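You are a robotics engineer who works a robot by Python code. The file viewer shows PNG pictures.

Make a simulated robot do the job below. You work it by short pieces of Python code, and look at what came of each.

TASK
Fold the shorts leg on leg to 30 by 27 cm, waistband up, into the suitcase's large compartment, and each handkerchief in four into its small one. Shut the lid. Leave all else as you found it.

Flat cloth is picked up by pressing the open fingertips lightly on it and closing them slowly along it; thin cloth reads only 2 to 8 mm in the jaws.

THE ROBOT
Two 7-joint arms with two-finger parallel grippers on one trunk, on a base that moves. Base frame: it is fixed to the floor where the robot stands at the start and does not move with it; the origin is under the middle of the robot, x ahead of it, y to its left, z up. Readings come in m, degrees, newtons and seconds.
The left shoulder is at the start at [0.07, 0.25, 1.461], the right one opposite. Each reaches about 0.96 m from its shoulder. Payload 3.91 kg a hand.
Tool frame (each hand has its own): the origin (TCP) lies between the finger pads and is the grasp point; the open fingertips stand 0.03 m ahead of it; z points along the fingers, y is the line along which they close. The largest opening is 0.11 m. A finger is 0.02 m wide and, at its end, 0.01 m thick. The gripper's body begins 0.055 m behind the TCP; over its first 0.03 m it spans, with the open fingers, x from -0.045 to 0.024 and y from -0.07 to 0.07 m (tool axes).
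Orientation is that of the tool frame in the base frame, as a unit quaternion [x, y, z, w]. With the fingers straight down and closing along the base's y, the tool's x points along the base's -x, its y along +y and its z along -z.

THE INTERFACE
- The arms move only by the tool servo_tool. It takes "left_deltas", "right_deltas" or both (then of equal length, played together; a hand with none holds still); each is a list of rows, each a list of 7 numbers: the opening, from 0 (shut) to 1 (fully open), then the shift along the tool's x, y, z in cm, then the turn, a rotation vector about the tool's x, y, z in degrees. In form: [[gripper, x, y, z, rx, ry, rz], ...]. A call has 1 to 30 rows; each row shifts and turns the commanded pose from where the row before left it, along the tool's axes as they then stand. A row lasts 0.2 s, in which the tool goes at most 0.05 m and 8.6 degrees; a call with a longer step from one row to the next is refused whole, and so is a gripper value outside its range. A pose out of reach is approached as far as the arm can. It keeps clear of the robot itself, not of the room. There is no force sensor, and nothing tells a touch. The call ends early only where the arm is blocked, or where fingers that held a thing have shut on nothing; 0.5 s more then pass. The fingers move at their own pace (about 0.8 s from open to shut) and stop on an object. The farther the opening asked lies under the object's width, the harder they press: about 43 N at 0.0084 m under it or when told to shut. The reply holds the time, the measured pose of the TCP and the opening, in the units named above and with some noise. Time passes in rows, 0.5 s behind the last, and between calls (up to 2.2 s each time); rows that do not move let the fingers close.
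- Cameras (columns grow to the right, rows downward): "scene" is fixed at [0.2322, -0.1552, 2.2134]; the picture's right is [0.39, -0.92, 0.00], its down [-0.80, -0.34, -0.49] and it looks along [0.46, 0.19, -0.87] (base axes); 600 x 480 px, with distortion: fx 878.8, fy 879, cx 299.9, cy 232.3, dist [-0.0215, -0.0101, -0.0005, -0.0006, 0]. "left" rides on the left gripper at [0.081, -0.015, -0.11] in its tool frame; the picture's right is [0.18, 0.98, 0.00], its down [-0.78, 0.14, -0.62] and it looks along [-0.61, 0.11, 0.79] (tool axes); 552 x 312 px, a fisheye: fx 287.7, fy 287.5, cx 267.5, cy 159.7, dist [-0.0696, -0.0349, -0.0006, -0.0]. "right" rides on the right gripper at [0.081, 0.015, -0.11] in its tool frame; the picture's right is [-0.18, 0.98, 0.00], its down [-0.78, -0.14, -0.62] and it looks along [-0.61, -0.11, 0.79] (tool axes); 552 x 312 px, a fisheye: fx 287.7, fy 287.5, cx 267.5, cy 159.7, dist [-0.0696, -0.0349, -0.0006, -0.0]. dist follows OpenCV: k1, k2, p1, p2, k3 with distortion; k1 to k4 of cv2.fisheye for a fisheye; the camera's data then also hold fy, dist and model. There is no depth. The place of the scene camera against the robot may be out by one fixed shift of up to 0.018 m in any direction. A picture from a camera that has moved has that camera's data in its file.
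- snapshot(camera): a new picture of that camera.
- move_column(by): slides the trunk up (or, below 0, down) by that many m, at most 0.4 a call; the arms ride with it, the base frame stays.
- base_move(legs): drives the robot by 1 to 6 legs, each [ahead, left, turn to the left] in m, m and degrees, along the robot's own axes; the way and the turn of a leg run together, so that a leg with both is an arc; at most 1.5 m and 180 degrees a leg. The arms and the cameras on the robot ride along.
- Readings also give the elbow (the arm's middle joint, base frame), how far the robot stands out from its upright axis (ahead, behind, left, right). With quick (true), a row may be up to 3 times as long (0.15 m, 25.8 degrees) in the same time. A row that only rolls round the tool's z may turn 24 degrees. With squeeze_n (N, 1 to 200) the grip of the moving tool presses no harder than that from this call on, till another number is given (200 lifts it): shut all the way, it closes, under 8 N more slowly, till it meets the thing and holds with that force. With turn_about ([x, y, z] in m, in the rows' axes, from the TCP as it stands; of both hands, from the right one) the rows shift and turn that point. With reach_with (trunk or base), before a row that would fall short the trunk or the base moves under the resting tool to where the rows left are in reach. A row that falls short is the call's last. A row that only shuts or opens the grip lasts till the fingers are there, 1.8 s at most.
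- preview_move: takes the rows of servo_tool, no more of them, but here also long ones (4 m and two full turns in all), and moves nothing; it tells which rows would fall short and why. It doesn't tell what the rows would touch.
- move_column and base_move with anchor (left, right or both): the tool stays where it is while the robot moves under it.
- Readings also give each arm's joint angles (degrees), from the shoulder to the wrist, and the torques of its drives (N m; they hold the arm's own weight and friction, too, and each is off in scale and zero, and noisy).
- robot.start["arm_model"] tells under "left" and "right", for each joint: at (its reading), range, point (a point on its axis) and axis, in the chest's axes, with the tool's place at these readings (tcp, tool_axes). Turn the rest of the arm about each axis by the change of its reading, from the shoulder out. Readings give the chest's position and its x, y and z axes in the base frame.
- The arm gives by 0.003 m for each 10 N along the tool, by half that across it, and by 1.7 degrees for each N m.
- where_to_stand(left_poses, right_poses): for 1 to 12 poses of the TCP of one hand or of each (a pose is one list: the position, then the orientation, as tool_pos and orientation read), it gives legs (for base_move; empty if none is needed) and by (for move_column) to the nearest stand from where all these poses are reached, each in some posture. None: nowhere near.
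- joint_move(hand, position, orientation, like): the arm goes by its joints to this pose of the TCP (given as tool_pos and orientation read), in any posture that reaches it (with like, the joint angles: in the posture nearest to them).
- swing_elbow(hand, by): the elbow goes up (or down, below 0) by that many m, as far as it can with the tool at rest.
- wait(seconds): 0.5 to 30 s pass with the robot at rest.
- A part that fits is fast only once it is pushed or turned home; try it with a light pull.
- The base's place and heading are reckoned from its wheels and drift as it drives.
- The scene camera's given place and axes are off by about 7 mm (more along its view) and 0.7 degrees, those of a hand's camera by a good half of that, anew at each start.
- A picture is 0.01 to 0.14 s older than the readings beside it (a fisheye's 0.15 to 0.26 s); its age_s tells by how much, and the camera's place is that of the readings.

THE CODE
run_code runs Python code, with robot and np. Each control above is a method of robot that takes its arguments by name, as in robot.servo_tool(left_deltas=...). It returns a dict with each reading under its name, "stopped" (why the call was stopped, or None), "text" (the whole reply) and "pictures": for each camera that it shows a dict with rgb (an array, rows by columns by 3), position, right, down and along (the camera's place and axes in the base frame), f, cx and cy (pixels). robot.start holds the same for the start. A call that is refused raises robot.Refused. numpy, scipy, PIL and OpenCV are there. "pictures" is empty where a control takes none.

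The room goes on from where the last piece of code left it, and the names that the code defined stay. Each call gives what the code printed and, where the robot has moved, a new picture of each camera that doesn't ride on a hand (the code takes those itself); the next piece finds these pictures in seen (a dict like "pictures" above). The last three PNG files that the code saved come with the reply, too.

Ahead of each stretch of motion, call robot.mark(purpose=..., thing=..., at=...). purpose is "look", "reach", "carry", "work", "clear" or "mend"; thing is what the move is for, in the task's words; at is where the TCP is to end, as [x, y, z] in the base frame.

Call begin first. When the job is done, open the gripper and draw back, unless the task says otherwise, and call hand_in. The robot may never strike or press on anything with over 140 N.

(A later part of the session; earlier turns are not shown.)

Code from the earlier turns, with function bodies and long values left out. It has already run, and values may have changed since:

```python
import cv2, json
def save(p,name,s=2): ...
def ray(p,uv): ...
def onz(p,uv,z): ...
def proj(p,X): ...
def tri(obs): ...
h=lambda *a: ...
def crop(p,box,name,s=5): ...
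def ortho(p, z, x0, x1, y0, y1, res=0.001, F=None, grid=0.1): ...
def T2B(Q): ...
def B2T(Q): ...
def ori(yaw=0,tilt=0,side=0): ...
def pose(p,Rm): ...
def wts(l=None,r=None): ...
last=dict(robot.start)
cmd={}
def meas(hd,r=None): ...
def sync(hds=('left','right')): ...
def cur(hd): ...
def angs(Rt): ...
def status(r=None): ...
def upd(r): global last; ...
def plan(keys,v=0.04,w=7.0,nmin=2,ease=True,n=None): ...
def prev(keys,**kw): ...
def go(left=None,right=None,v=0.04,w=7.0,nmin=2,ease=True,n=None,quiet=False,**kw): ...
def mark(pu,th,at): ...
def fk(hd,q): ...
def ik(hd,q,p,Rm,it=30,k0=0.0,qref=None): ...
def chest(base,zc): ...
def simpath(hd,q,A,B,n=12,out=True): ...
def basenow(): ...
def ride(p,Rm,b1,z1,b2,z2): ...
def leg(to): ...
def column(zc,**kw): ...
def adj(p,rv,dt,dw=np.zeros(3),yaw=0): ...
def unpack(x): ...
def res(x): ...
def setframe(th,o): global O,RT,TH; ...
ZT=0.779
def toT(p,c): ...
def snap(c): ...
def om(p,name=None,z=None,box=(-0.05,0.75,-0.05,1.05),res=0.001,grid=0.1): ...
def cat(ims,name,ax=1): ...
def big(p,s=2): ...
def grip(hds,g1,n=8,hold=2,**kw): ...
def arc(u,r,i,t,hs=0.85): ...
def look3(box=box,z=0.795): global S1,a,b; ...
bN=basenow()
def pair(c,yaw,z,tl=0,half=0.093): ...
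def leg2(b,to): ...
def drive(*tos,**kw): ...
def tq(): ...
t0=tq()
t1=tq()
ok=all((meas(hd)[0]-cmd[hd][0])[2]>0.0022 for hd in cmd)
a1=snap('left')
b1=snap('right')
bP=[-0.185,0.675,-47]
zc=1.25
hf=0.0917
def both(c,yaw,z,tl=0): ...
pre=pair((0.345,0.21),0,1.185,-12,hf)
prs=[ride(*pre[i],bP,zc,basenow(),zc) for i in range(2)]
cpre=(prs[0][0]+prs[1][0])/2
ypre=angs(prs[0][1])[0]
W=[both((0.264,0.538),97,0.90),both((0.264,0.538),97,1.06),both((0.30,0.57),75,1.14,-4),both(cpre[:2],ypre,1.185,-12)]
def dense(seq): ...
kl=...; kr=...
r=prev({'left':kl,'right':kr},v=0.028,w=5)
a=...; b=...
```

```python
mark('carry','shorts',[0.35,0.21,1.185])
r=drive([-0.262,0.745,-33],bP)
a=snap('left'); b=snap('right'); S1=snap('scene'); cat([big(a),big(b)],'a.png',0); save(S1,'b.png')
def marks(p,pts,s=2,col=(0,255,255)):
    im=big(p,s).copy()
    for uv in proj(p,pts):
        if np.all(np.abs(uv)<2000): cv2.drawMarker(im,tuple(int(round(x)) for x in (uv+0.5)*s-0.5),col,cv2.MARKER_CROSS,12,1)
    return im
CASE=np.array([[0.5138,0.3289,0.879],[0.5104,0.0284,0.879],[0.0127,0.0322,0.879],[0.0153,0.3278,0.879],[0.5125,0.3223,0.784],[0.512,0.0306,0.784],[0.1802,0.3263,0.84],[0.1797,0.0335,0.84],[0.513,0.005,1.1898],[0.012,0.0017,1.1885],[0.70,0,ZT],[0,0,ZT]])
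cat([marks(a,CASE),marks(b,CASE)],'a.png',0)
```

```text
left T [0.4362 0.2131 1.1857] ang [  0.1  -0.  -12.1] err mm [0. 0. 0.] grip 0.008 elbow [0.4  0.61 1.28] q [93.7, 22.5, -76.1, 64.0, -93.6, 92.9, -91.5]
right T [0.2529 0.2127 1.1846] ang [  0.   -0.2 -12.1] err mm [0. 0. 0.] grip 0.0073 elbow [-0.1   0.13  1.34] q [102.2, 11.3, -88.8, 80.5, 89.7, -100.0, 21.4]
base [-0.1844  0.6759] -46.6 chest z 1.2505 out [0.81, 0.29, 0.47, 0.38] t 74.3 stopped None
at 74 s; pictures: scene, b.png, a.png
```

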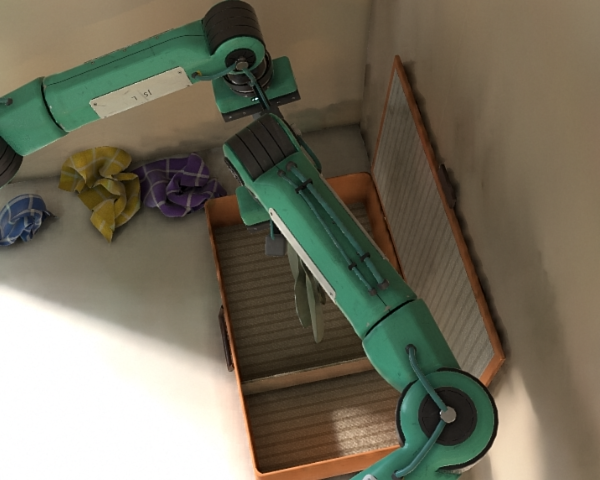

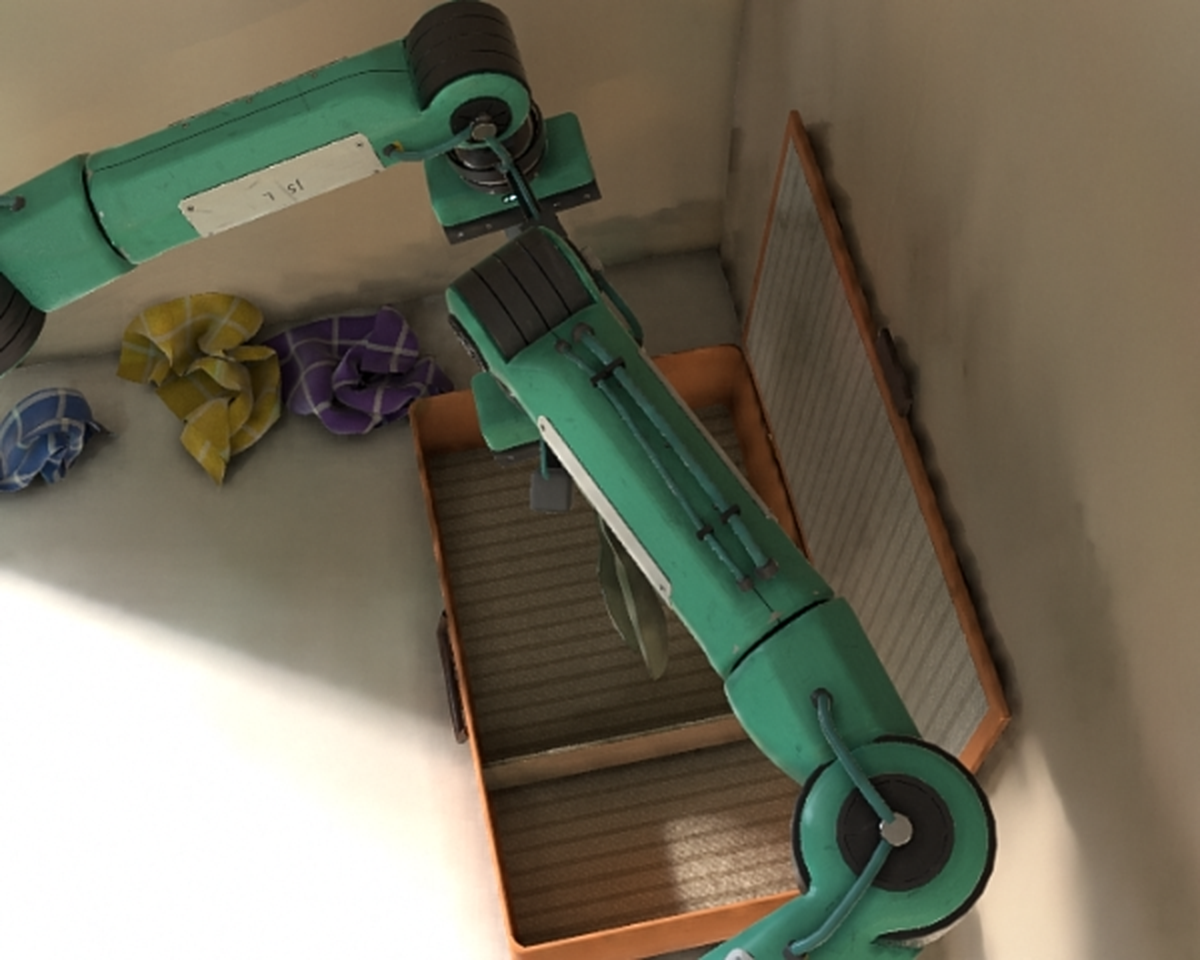

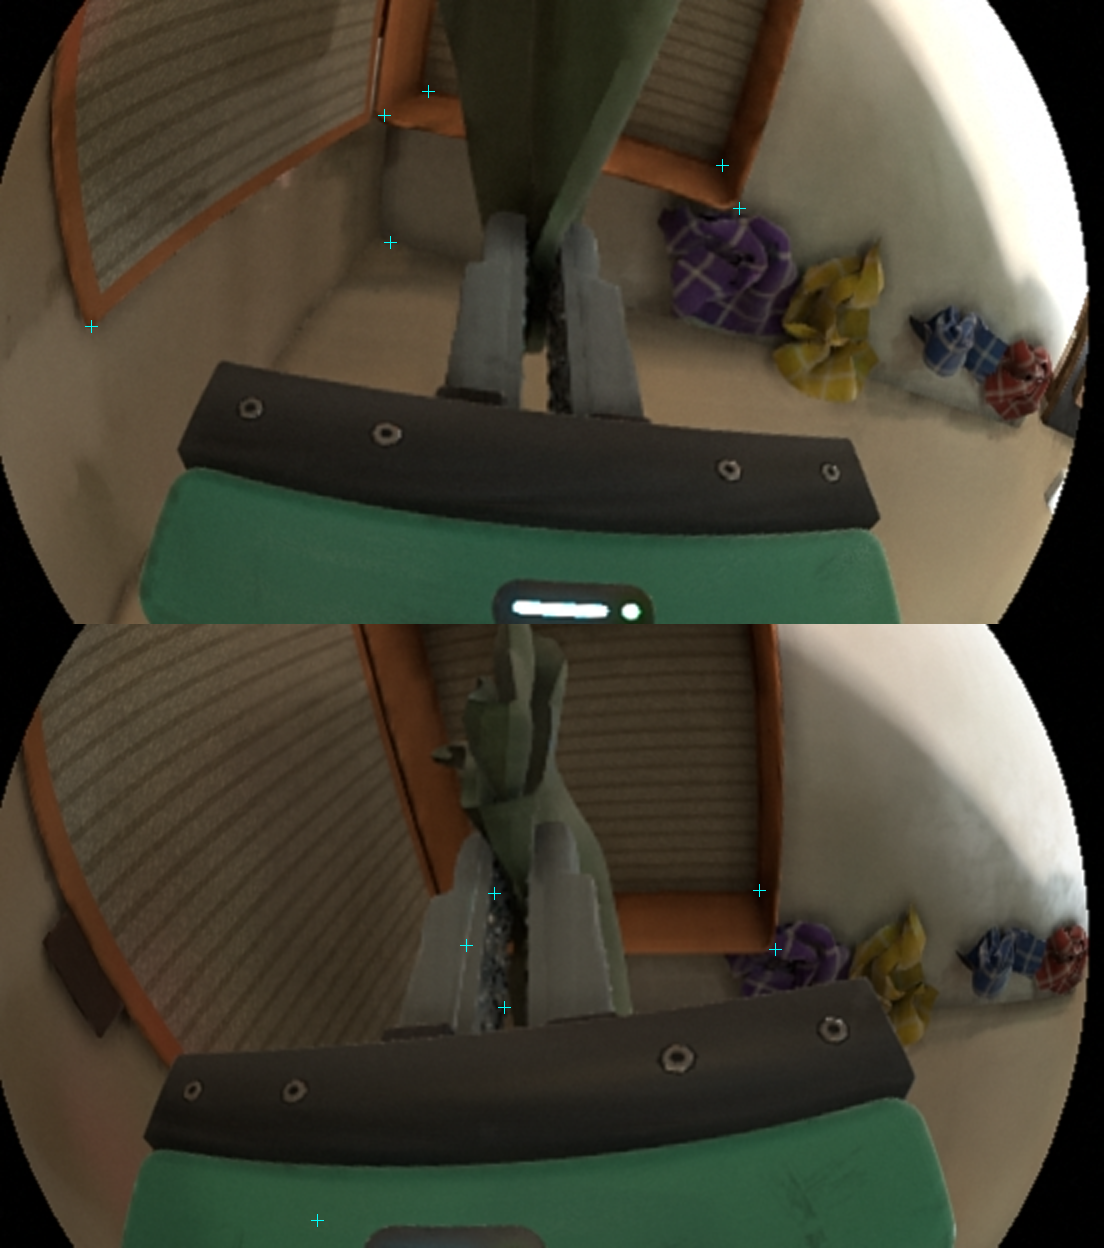

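```python
print(onz(S1,[h(655,678)],0.92),onz(S1,[h(655,678)],0.94))
uc=0.354
W=[both((uc,0.13),0,1.15,-22),both((uc,0.083),0,1.10,-29),both((uc,0.073),0,1.055,-30)]
W2=[both((uc,0.085),0,1.02,-28),both((uc,0.16),0,0.94,-20),both((uc,0.235),0,0.875,-13),both((uc,0.275),0,0.85,-10)]
r=prev({'left':[w_[0] for w_ in W+W2],'right':[w_[1] for w_ in W+W2]},v=0.022,w=5)
if 'every row' in r['text']:
    go(left=[w_[0] for w_ in W],right=[w_[1] for w_ in W],v=0.022,w=5)
    a=snap('left'); b=snap('right'); S1=snap('scene'); save(S1,'b.png')
    cat([marks(a,CASE),marks(b,CASE)],'a.png',0)
```

```text
[[0.1935 0.181  0.92  ]] [[0.1854 0.1833 0.94  ]]
25 rows: every row is in reach
left T [0.446  0.0716 1.0545] ang [  0.1   0.1 -29.6] err mm [ 0.3 -1.4 -0.5] grip 0.007 elbow [0.34 0.53 1.21] q [83.2, 6.7, -75.0, 37.7, -98.3, 64.2, -104.8]
right T [0.2626 0.0726 1.0552] ang [  0.1   0.1 -30. ] err mm [ 0.3 -0.4  0.2] grip 0.0073 elbow [-0.1   0.12  1.28] q [95.2, 13.2, -102.8, 72.8, 68.8, -87.1, 14.7]
base [-0.1844  0.676 ] -46.6 chest z 1.2502 out [0.9, 0.29, 0.36, 0.4] t 79.5 stopped None
at 80 s; pictures: scene, b.png, a.png
```

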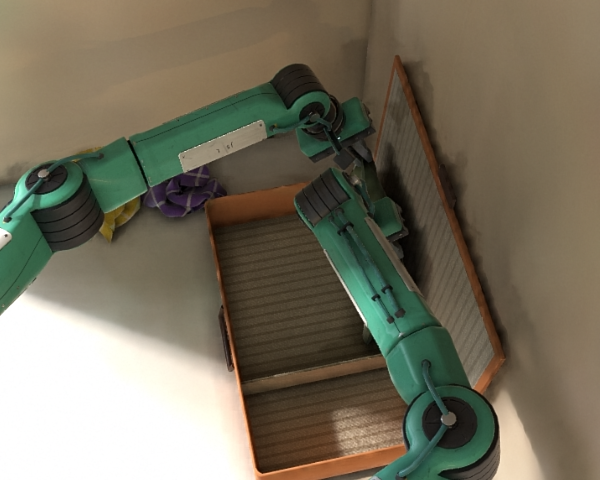

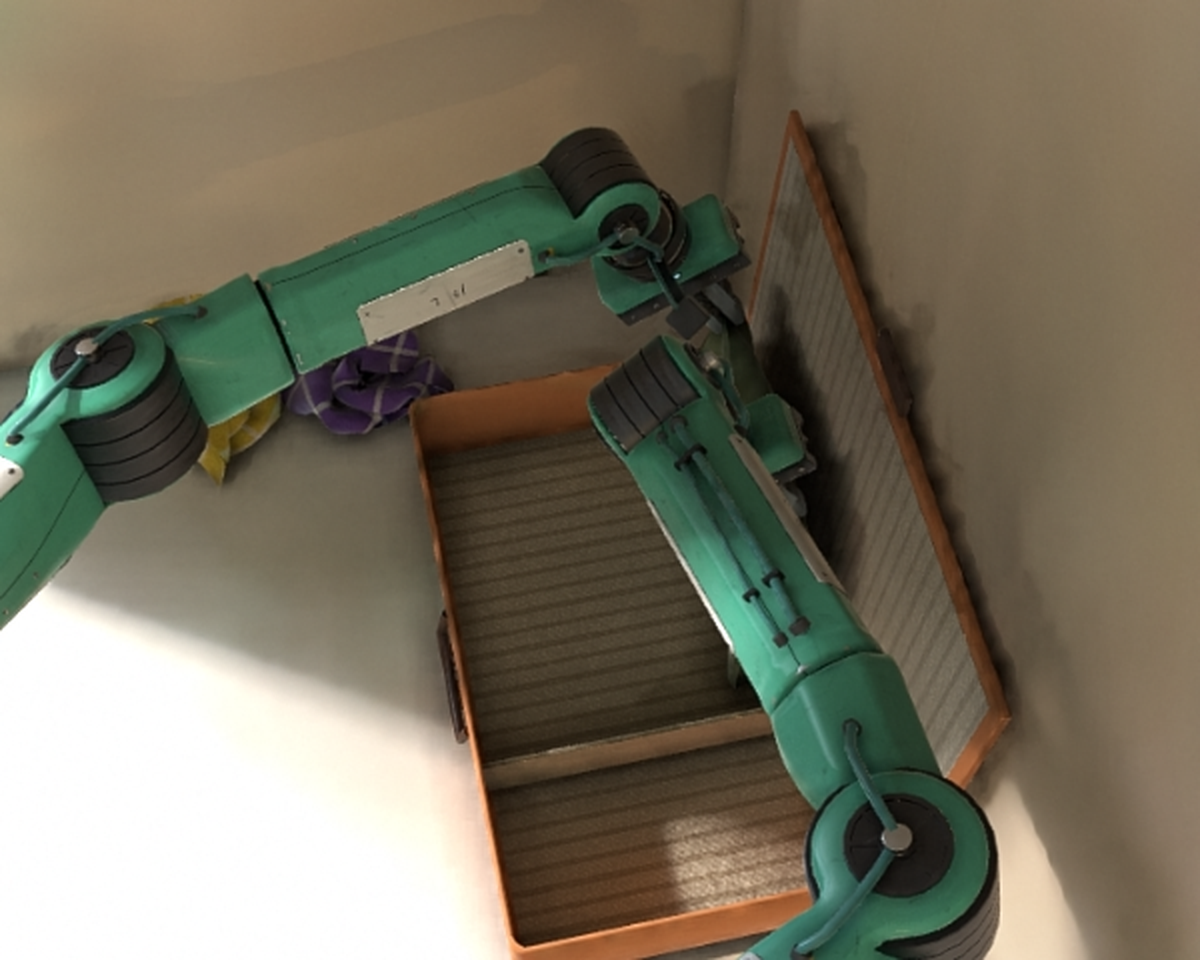

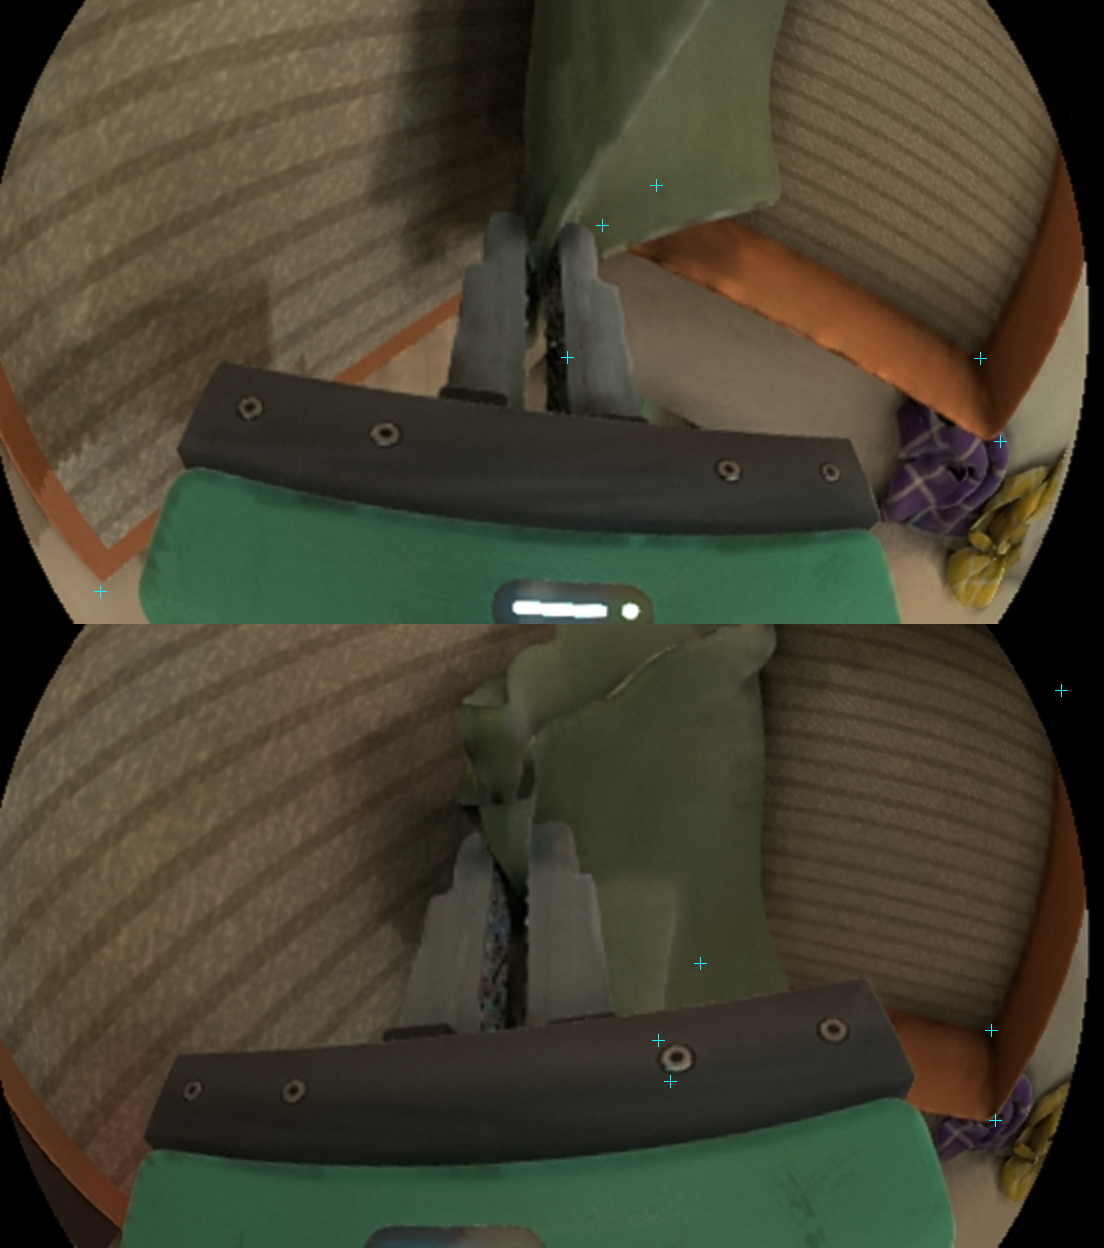

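```python
for z in (0.79,0.81,0.83,0.85):
    print(z,'right',onz(b,[h(775,20),h(762,130),h(765,280),h(785,365)],z)[:,:2].round(3).tolist(),'left',onz(a,[h(778,198),h(770,110),h(785,5)],z)[:,:2].round(3).tolist(),'scene',onz(S1,[h(731,686)],z)[:,:2].round(3).tolist())
crop(S1,(320,280,420,380),'a.png',8); crop(b,(200,0,450,200),'b.png',5)
```

```text
0.79 right [[0.238, 0.093], [0.315, 0.08], [0.434, 0.085], [0.514, 0.11]] left [[0.481, 0.116], [0.426, 0.091], [0.352, 0.082]] scene [[0.225, 0.103]]
0.81 right [[0.235, 0.096], [0.308, 0.084], [0.42, 0.088], [0.495, 0.112]] left [[0.475, 0.116], [0.423, 0.092], [0.353, 0.084]] scene [[0.217, 0.106]]
0.83 right [[0.232, 0.098], [0.3, 0.087], [0.406, 0.091], [0.477, 0.113]] left [[0.469, 0.115], [0.42, 0.094], [0.353, 0.085]] scene [[0.209, 0.109]]
0.85 right [[0.229, 0.101], [0.293, 0.09], [0.391, 0.095], [0.458, 0.115]] left [[0.462, 0.115], [0.416, 0.095], [0.354, 0.087]] scene [[0.202, 0.112]]
at 80 s; pictures: a.png, b.png
```

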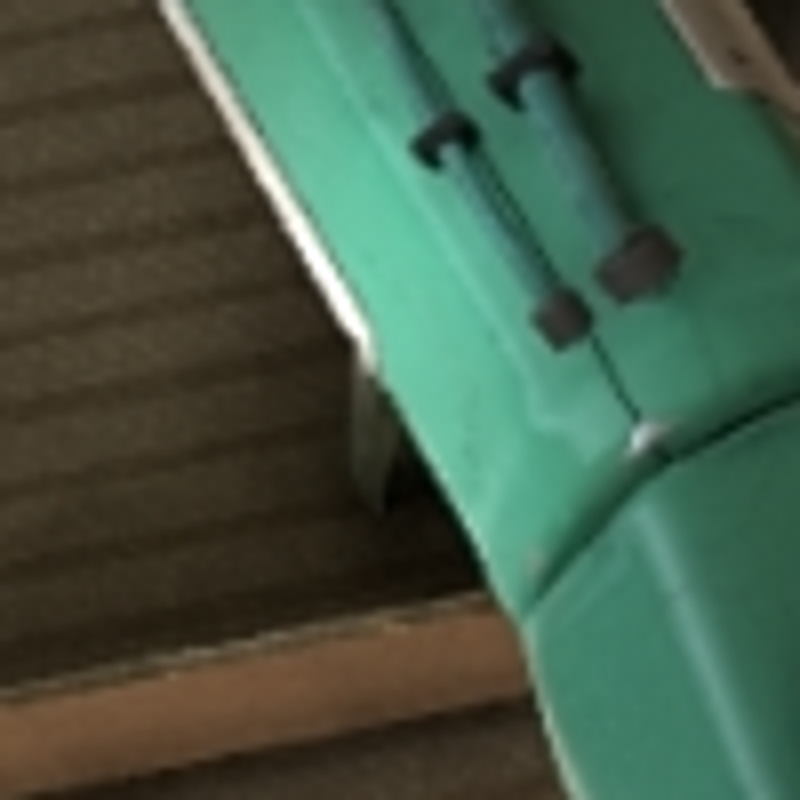

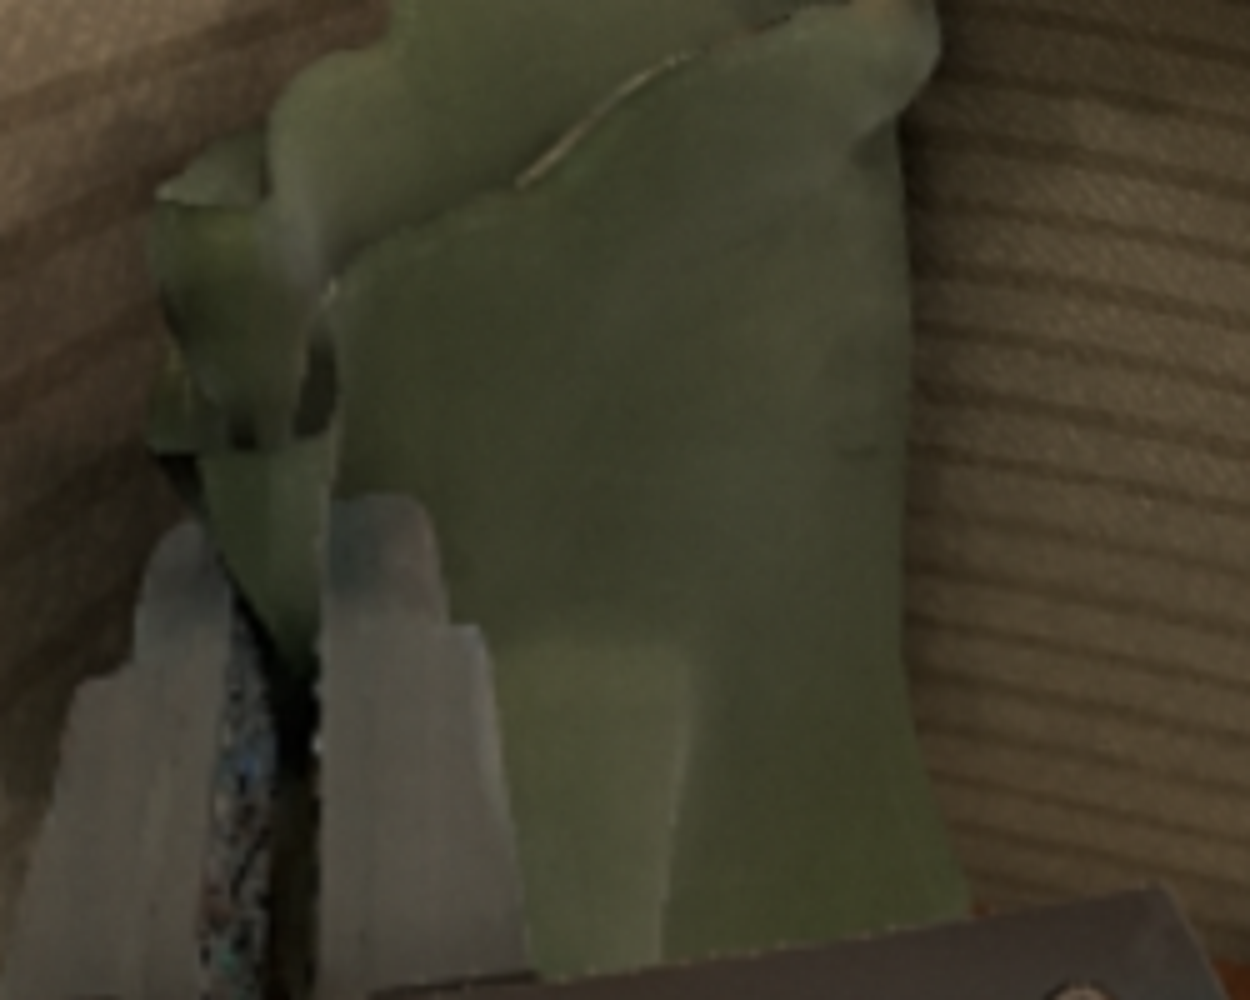

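```python
def tipk(u,v,z,tl):
    Rm=ori(0,0,tl); p=np.array([u,v,z])-0.03*Rm[:,2]; return both(p[:2],0,p[2],tl)
uc=0.353
W=[tipk(uc,0.075,1.008,-30),tipk(uc,0.118,0.999,-30),tipk(uc,0.145,0.975,-30),tipk(uc,0.165,0.94,-30),tipk(uc,0.19,0.91,-30)]
r=prev({'left':[w_[0] for w_ in W],'right':[w_[1] for w_ in W]},v=0.018,w=5)
if 'every row' in r['text']:
    mark('work','shorts',[0.35,0.28,0.86])
    go(left=[w_[0] for w_ in W],right=[w_[1] for w_ in W],v=0.018,w=5)
    a=snap('left'); b=snap('right'); S1=snap('scene'); crop(S1,(190,130,450,430),'b.png',4)
    cat([marks(a,CASE),marks(b,CASE)],'a.png',0)
```

```text
12 rows: every row is in reach
left T [0.4458 0.2042 0.9354] ang [  0.2  -0.2 -30. ] err mm [ 1.1 -0.8 -0.6] grip 0.007 elbow [0.41 0.67 1.14] q [70.7, 29.2, -78.8, 71.0, -105.0, 55.8, -92.8]
right T [0.2618 0.2055 0.9357] ang [  0.1  -0.  -29.8] err mm [ 0.5  0.5 -0.3] grip 0.0073 elbow [-0.06  0.15  1.21] q [85.5, 5.5, -106.3, 80.4, 62.1, -88.3, 33.2]
base [-0.1844  0.676 ] -46.6 chest z 1.2503 out [0.81, 0.29, 0.51, 0.34] t 83.8 stopped None
at 84 s; pictures: scene, b.png, a.png
```

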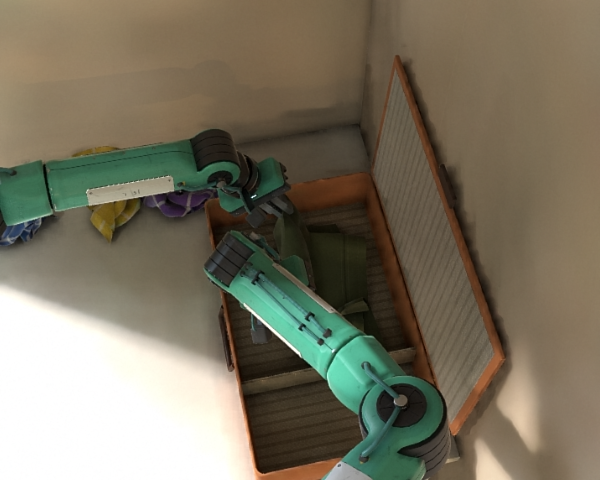

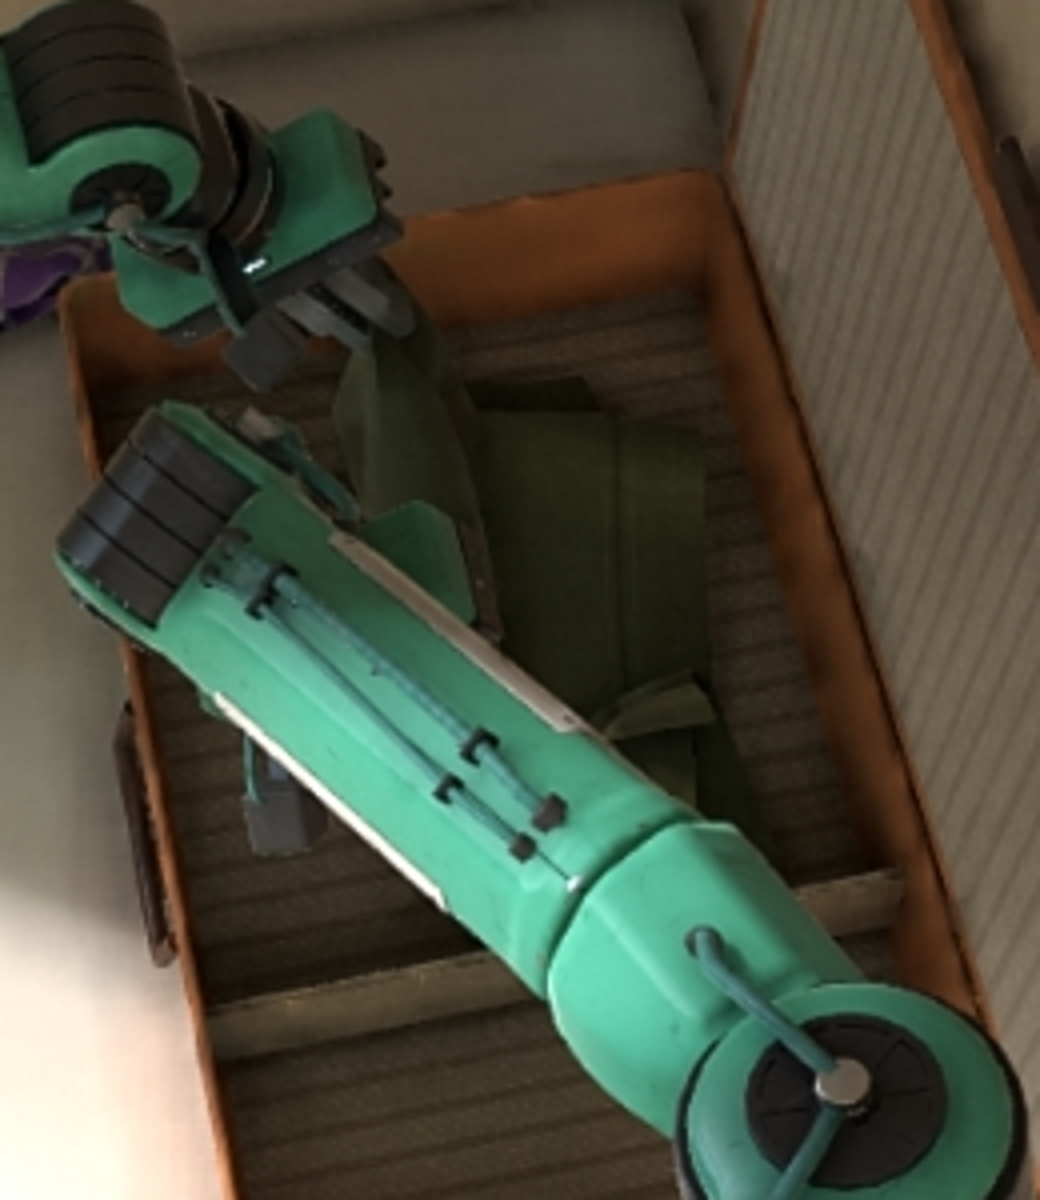

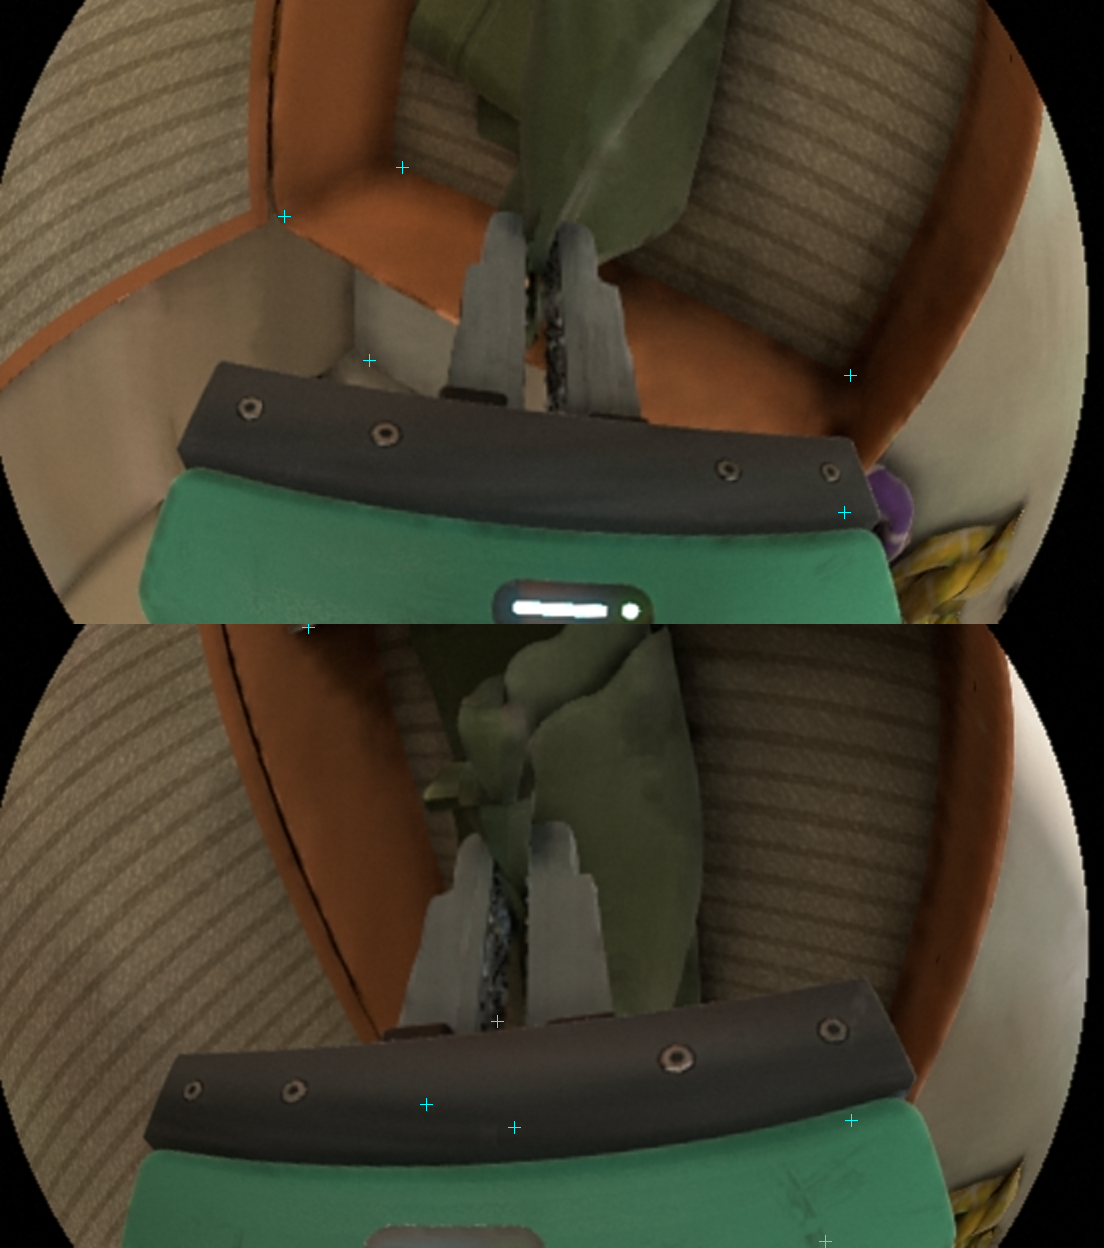

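```python
bx=(0.15,0.55,0.0,0.36)
cat([om(S1,z=0.795,box=bx,res=0.0007,grid=0.05),om(b,z=0.79,box=bx,res=0.0007,grid=0.05),om(a,z=0.79,box=bx,res=0.0007,grid=0.05)],'a.png')
def enh(p,box,s=4,g=1.8):
    im=p['rgb'][box[1]:box[3],box[0]:box[2]].astype(float); im=np.clip(im*g,0,255).astype(np.uint8)
    return cv2.resize(im,None,fx=s,fy=s,interpolation=cv2.INTER_CUBIC)
cat([enh(a,(180,0,400,200),3),enh(b,(180,0,400,200),3)],'b.png')
```

```text
at 84 s; pictures: a.png, b.png
```

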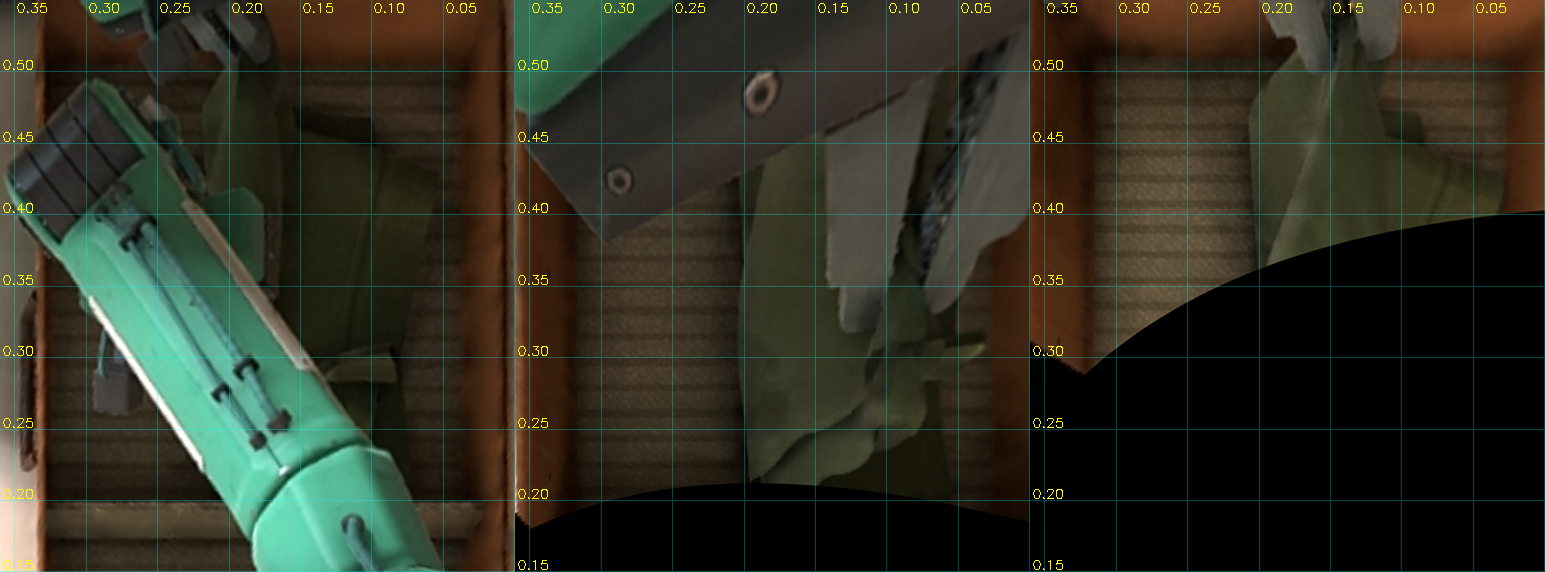

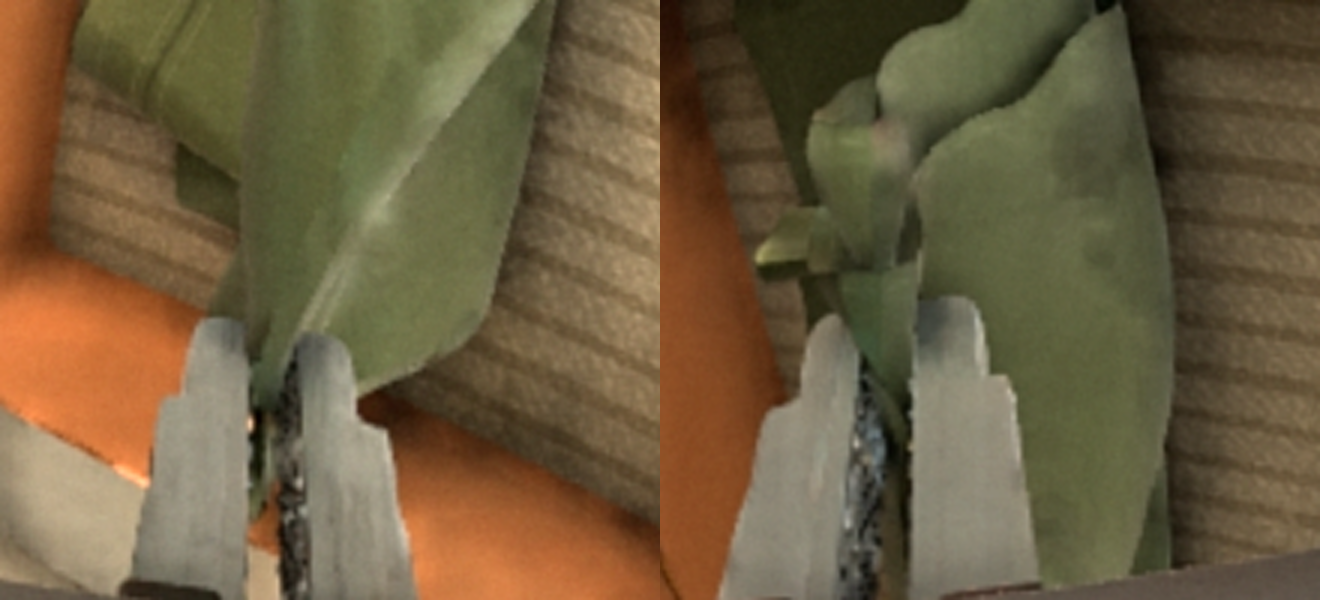

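```python
uc=0.355
W=[tipk(uc,0.232,0.865,-22),tipk(uc,0.262,0.835,-14),tipk(uc,0.275,0.822,-10)]
r=prev({'left':[w_[0] for w_ in W],'right':[w_[1] for w_ in W]},v=0.018,w=5)
if 'every row' in r['text']:
    go(left=[w_[0] for w_ in W],right=[w_[1] for w_ in W],v=0.018,w=5)
    a=snap('left'); b=snap('right'); S1=snap('scene')
    cat([om(S1,z=0.80,box=bx,res=0.0007,grid=0.05),om(b,z=0.80,box=bx,res=0.0007,grid=0.05),om(a,z=0.80,box=bx,res=0.0007,grid=0.05)],'b.png')
    cat([big(a),big(b)],'a.png',0)
```

```text
8 rows: every row is in reach
left T [0.4473 0.2788 0.8515] ang [  0.2  -0.1 -10.2] err mm [ 0.6 -1.4 -0. ] grip 0.007 elbow [0.41 0.68 1.12] q [69.1, 29.5, -85.3, 68.8, -104.7, 67.9, -92.9]
right T [0.264  0.2808 0.8517] ang [  0.2  -0.1 -10.3] err mm [0.7 0.6 0.2] grip 0.007 elbow [-0.06  0.17  1.14] q [75.5, 4.0, -101.8, 76.1, 69.2, -79.4, 30.1]
base [-0.1845  0.676 ] -46.6 chest z 1.249 out [0.77, 0.29, 0.51, 0.33] t 86.0 stopped None
at 86 s; pictures: scene, b.png, a.png
```

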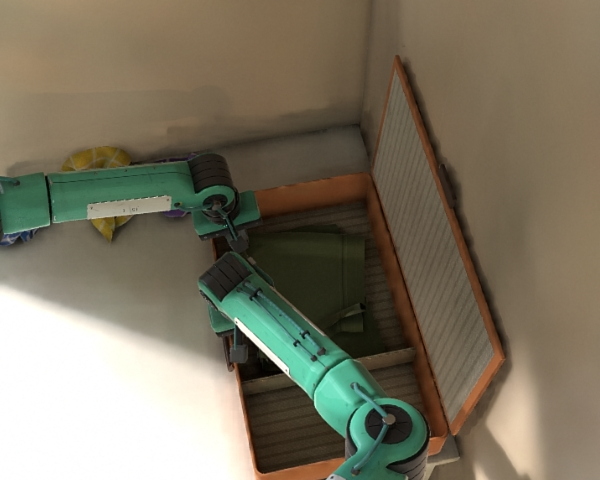

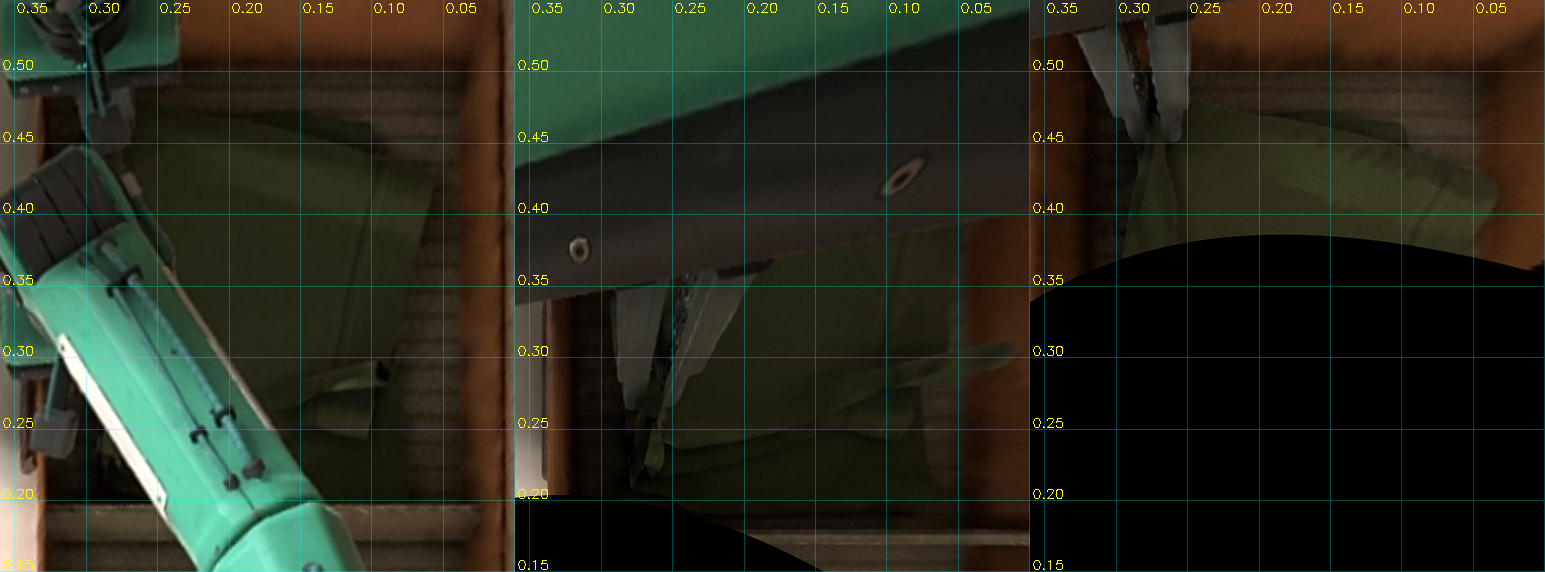

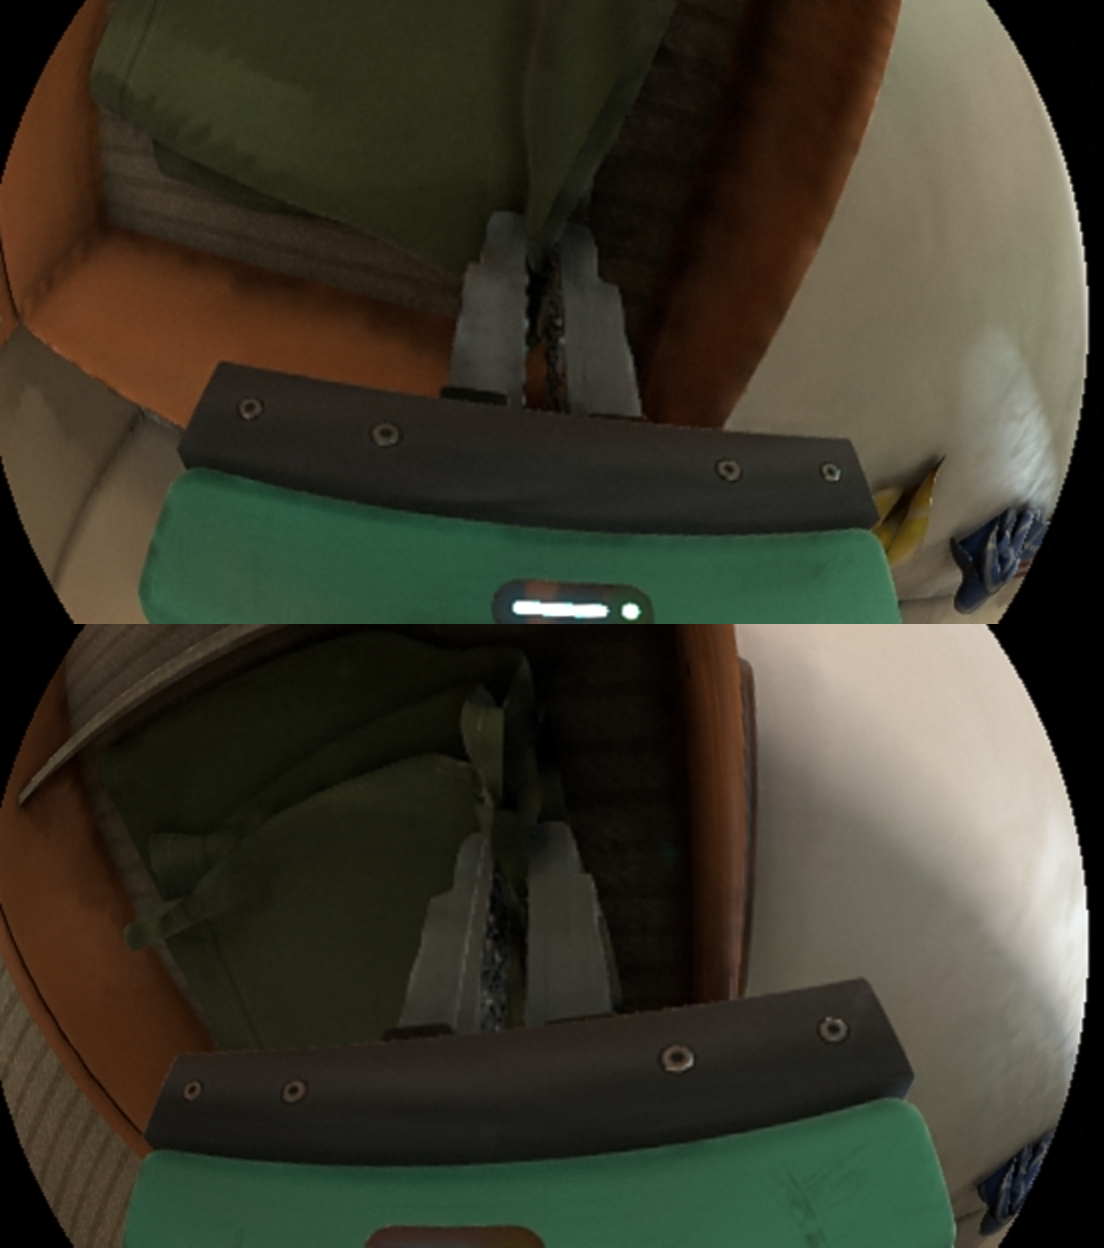

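```python
w_=tipk(0.364,0.277,0.818,-8)
go(left=[w_[0]],right=[w_[1]],v=0.01,quiet=True)
mark('clear','shorts',[0.364,0.28,0.95])
grip(['left','right'],0.3,n=1,hold=0)
pl,Rl,_=cur('left'); pr,Rr,_=cur('right')
kl=[(pl+[0,0.008,0.07],Rl,0.3),([0.42,0.34,1.00],ori(0,0,-8),0.3)]
kr=[(pr+[0,0.008,0.07],Rr,0.3),([0.20,0.34,1.00],ori(0,0,-8),0.3)]
go(left=kl,right=kr,v=0.03)
a=snap('left'); b=snap('right'); S1=snap('scene')
def br(im,g=1.7): return np.clip(im*g,0,255).astype(np.uint8)
cat([br(om(p,z=0.80,box=bx,res=0.0007,grid=0.05)) for p in (S1,b,a)],'b.png')
cat([big(a),big(b)],'a.png',0)
```

```text
left T [0.4211 0.3394 0.9994] ang [ 0.1  0.1 -8.1] err mm [ 1.1 -0.6 -0.6] grip 0.033 elbow [0.44 0.74 1.19] q [78.7, 40.9, -82.2, 90.9, -99.8, 82.3, -83.4]
right T [0.2009 0.3397 0.9993] ang [-0.1  0.1 -8. ] err mm [ 0.9 -0.3 -0.7] grip 0.033 elbow [-0.09  0.13  1.22] q [85.9, 10.2, -94.5, 99.9, 79.0, -90.9, 43.5]
base [-0.1845  0.676 ] -46.6 chest z 1.2495 out [0.71, 0.29, 0.58, 0.36] t 90.8 stopped None
at 91 s; pictures: scene, b.png, a.png
```

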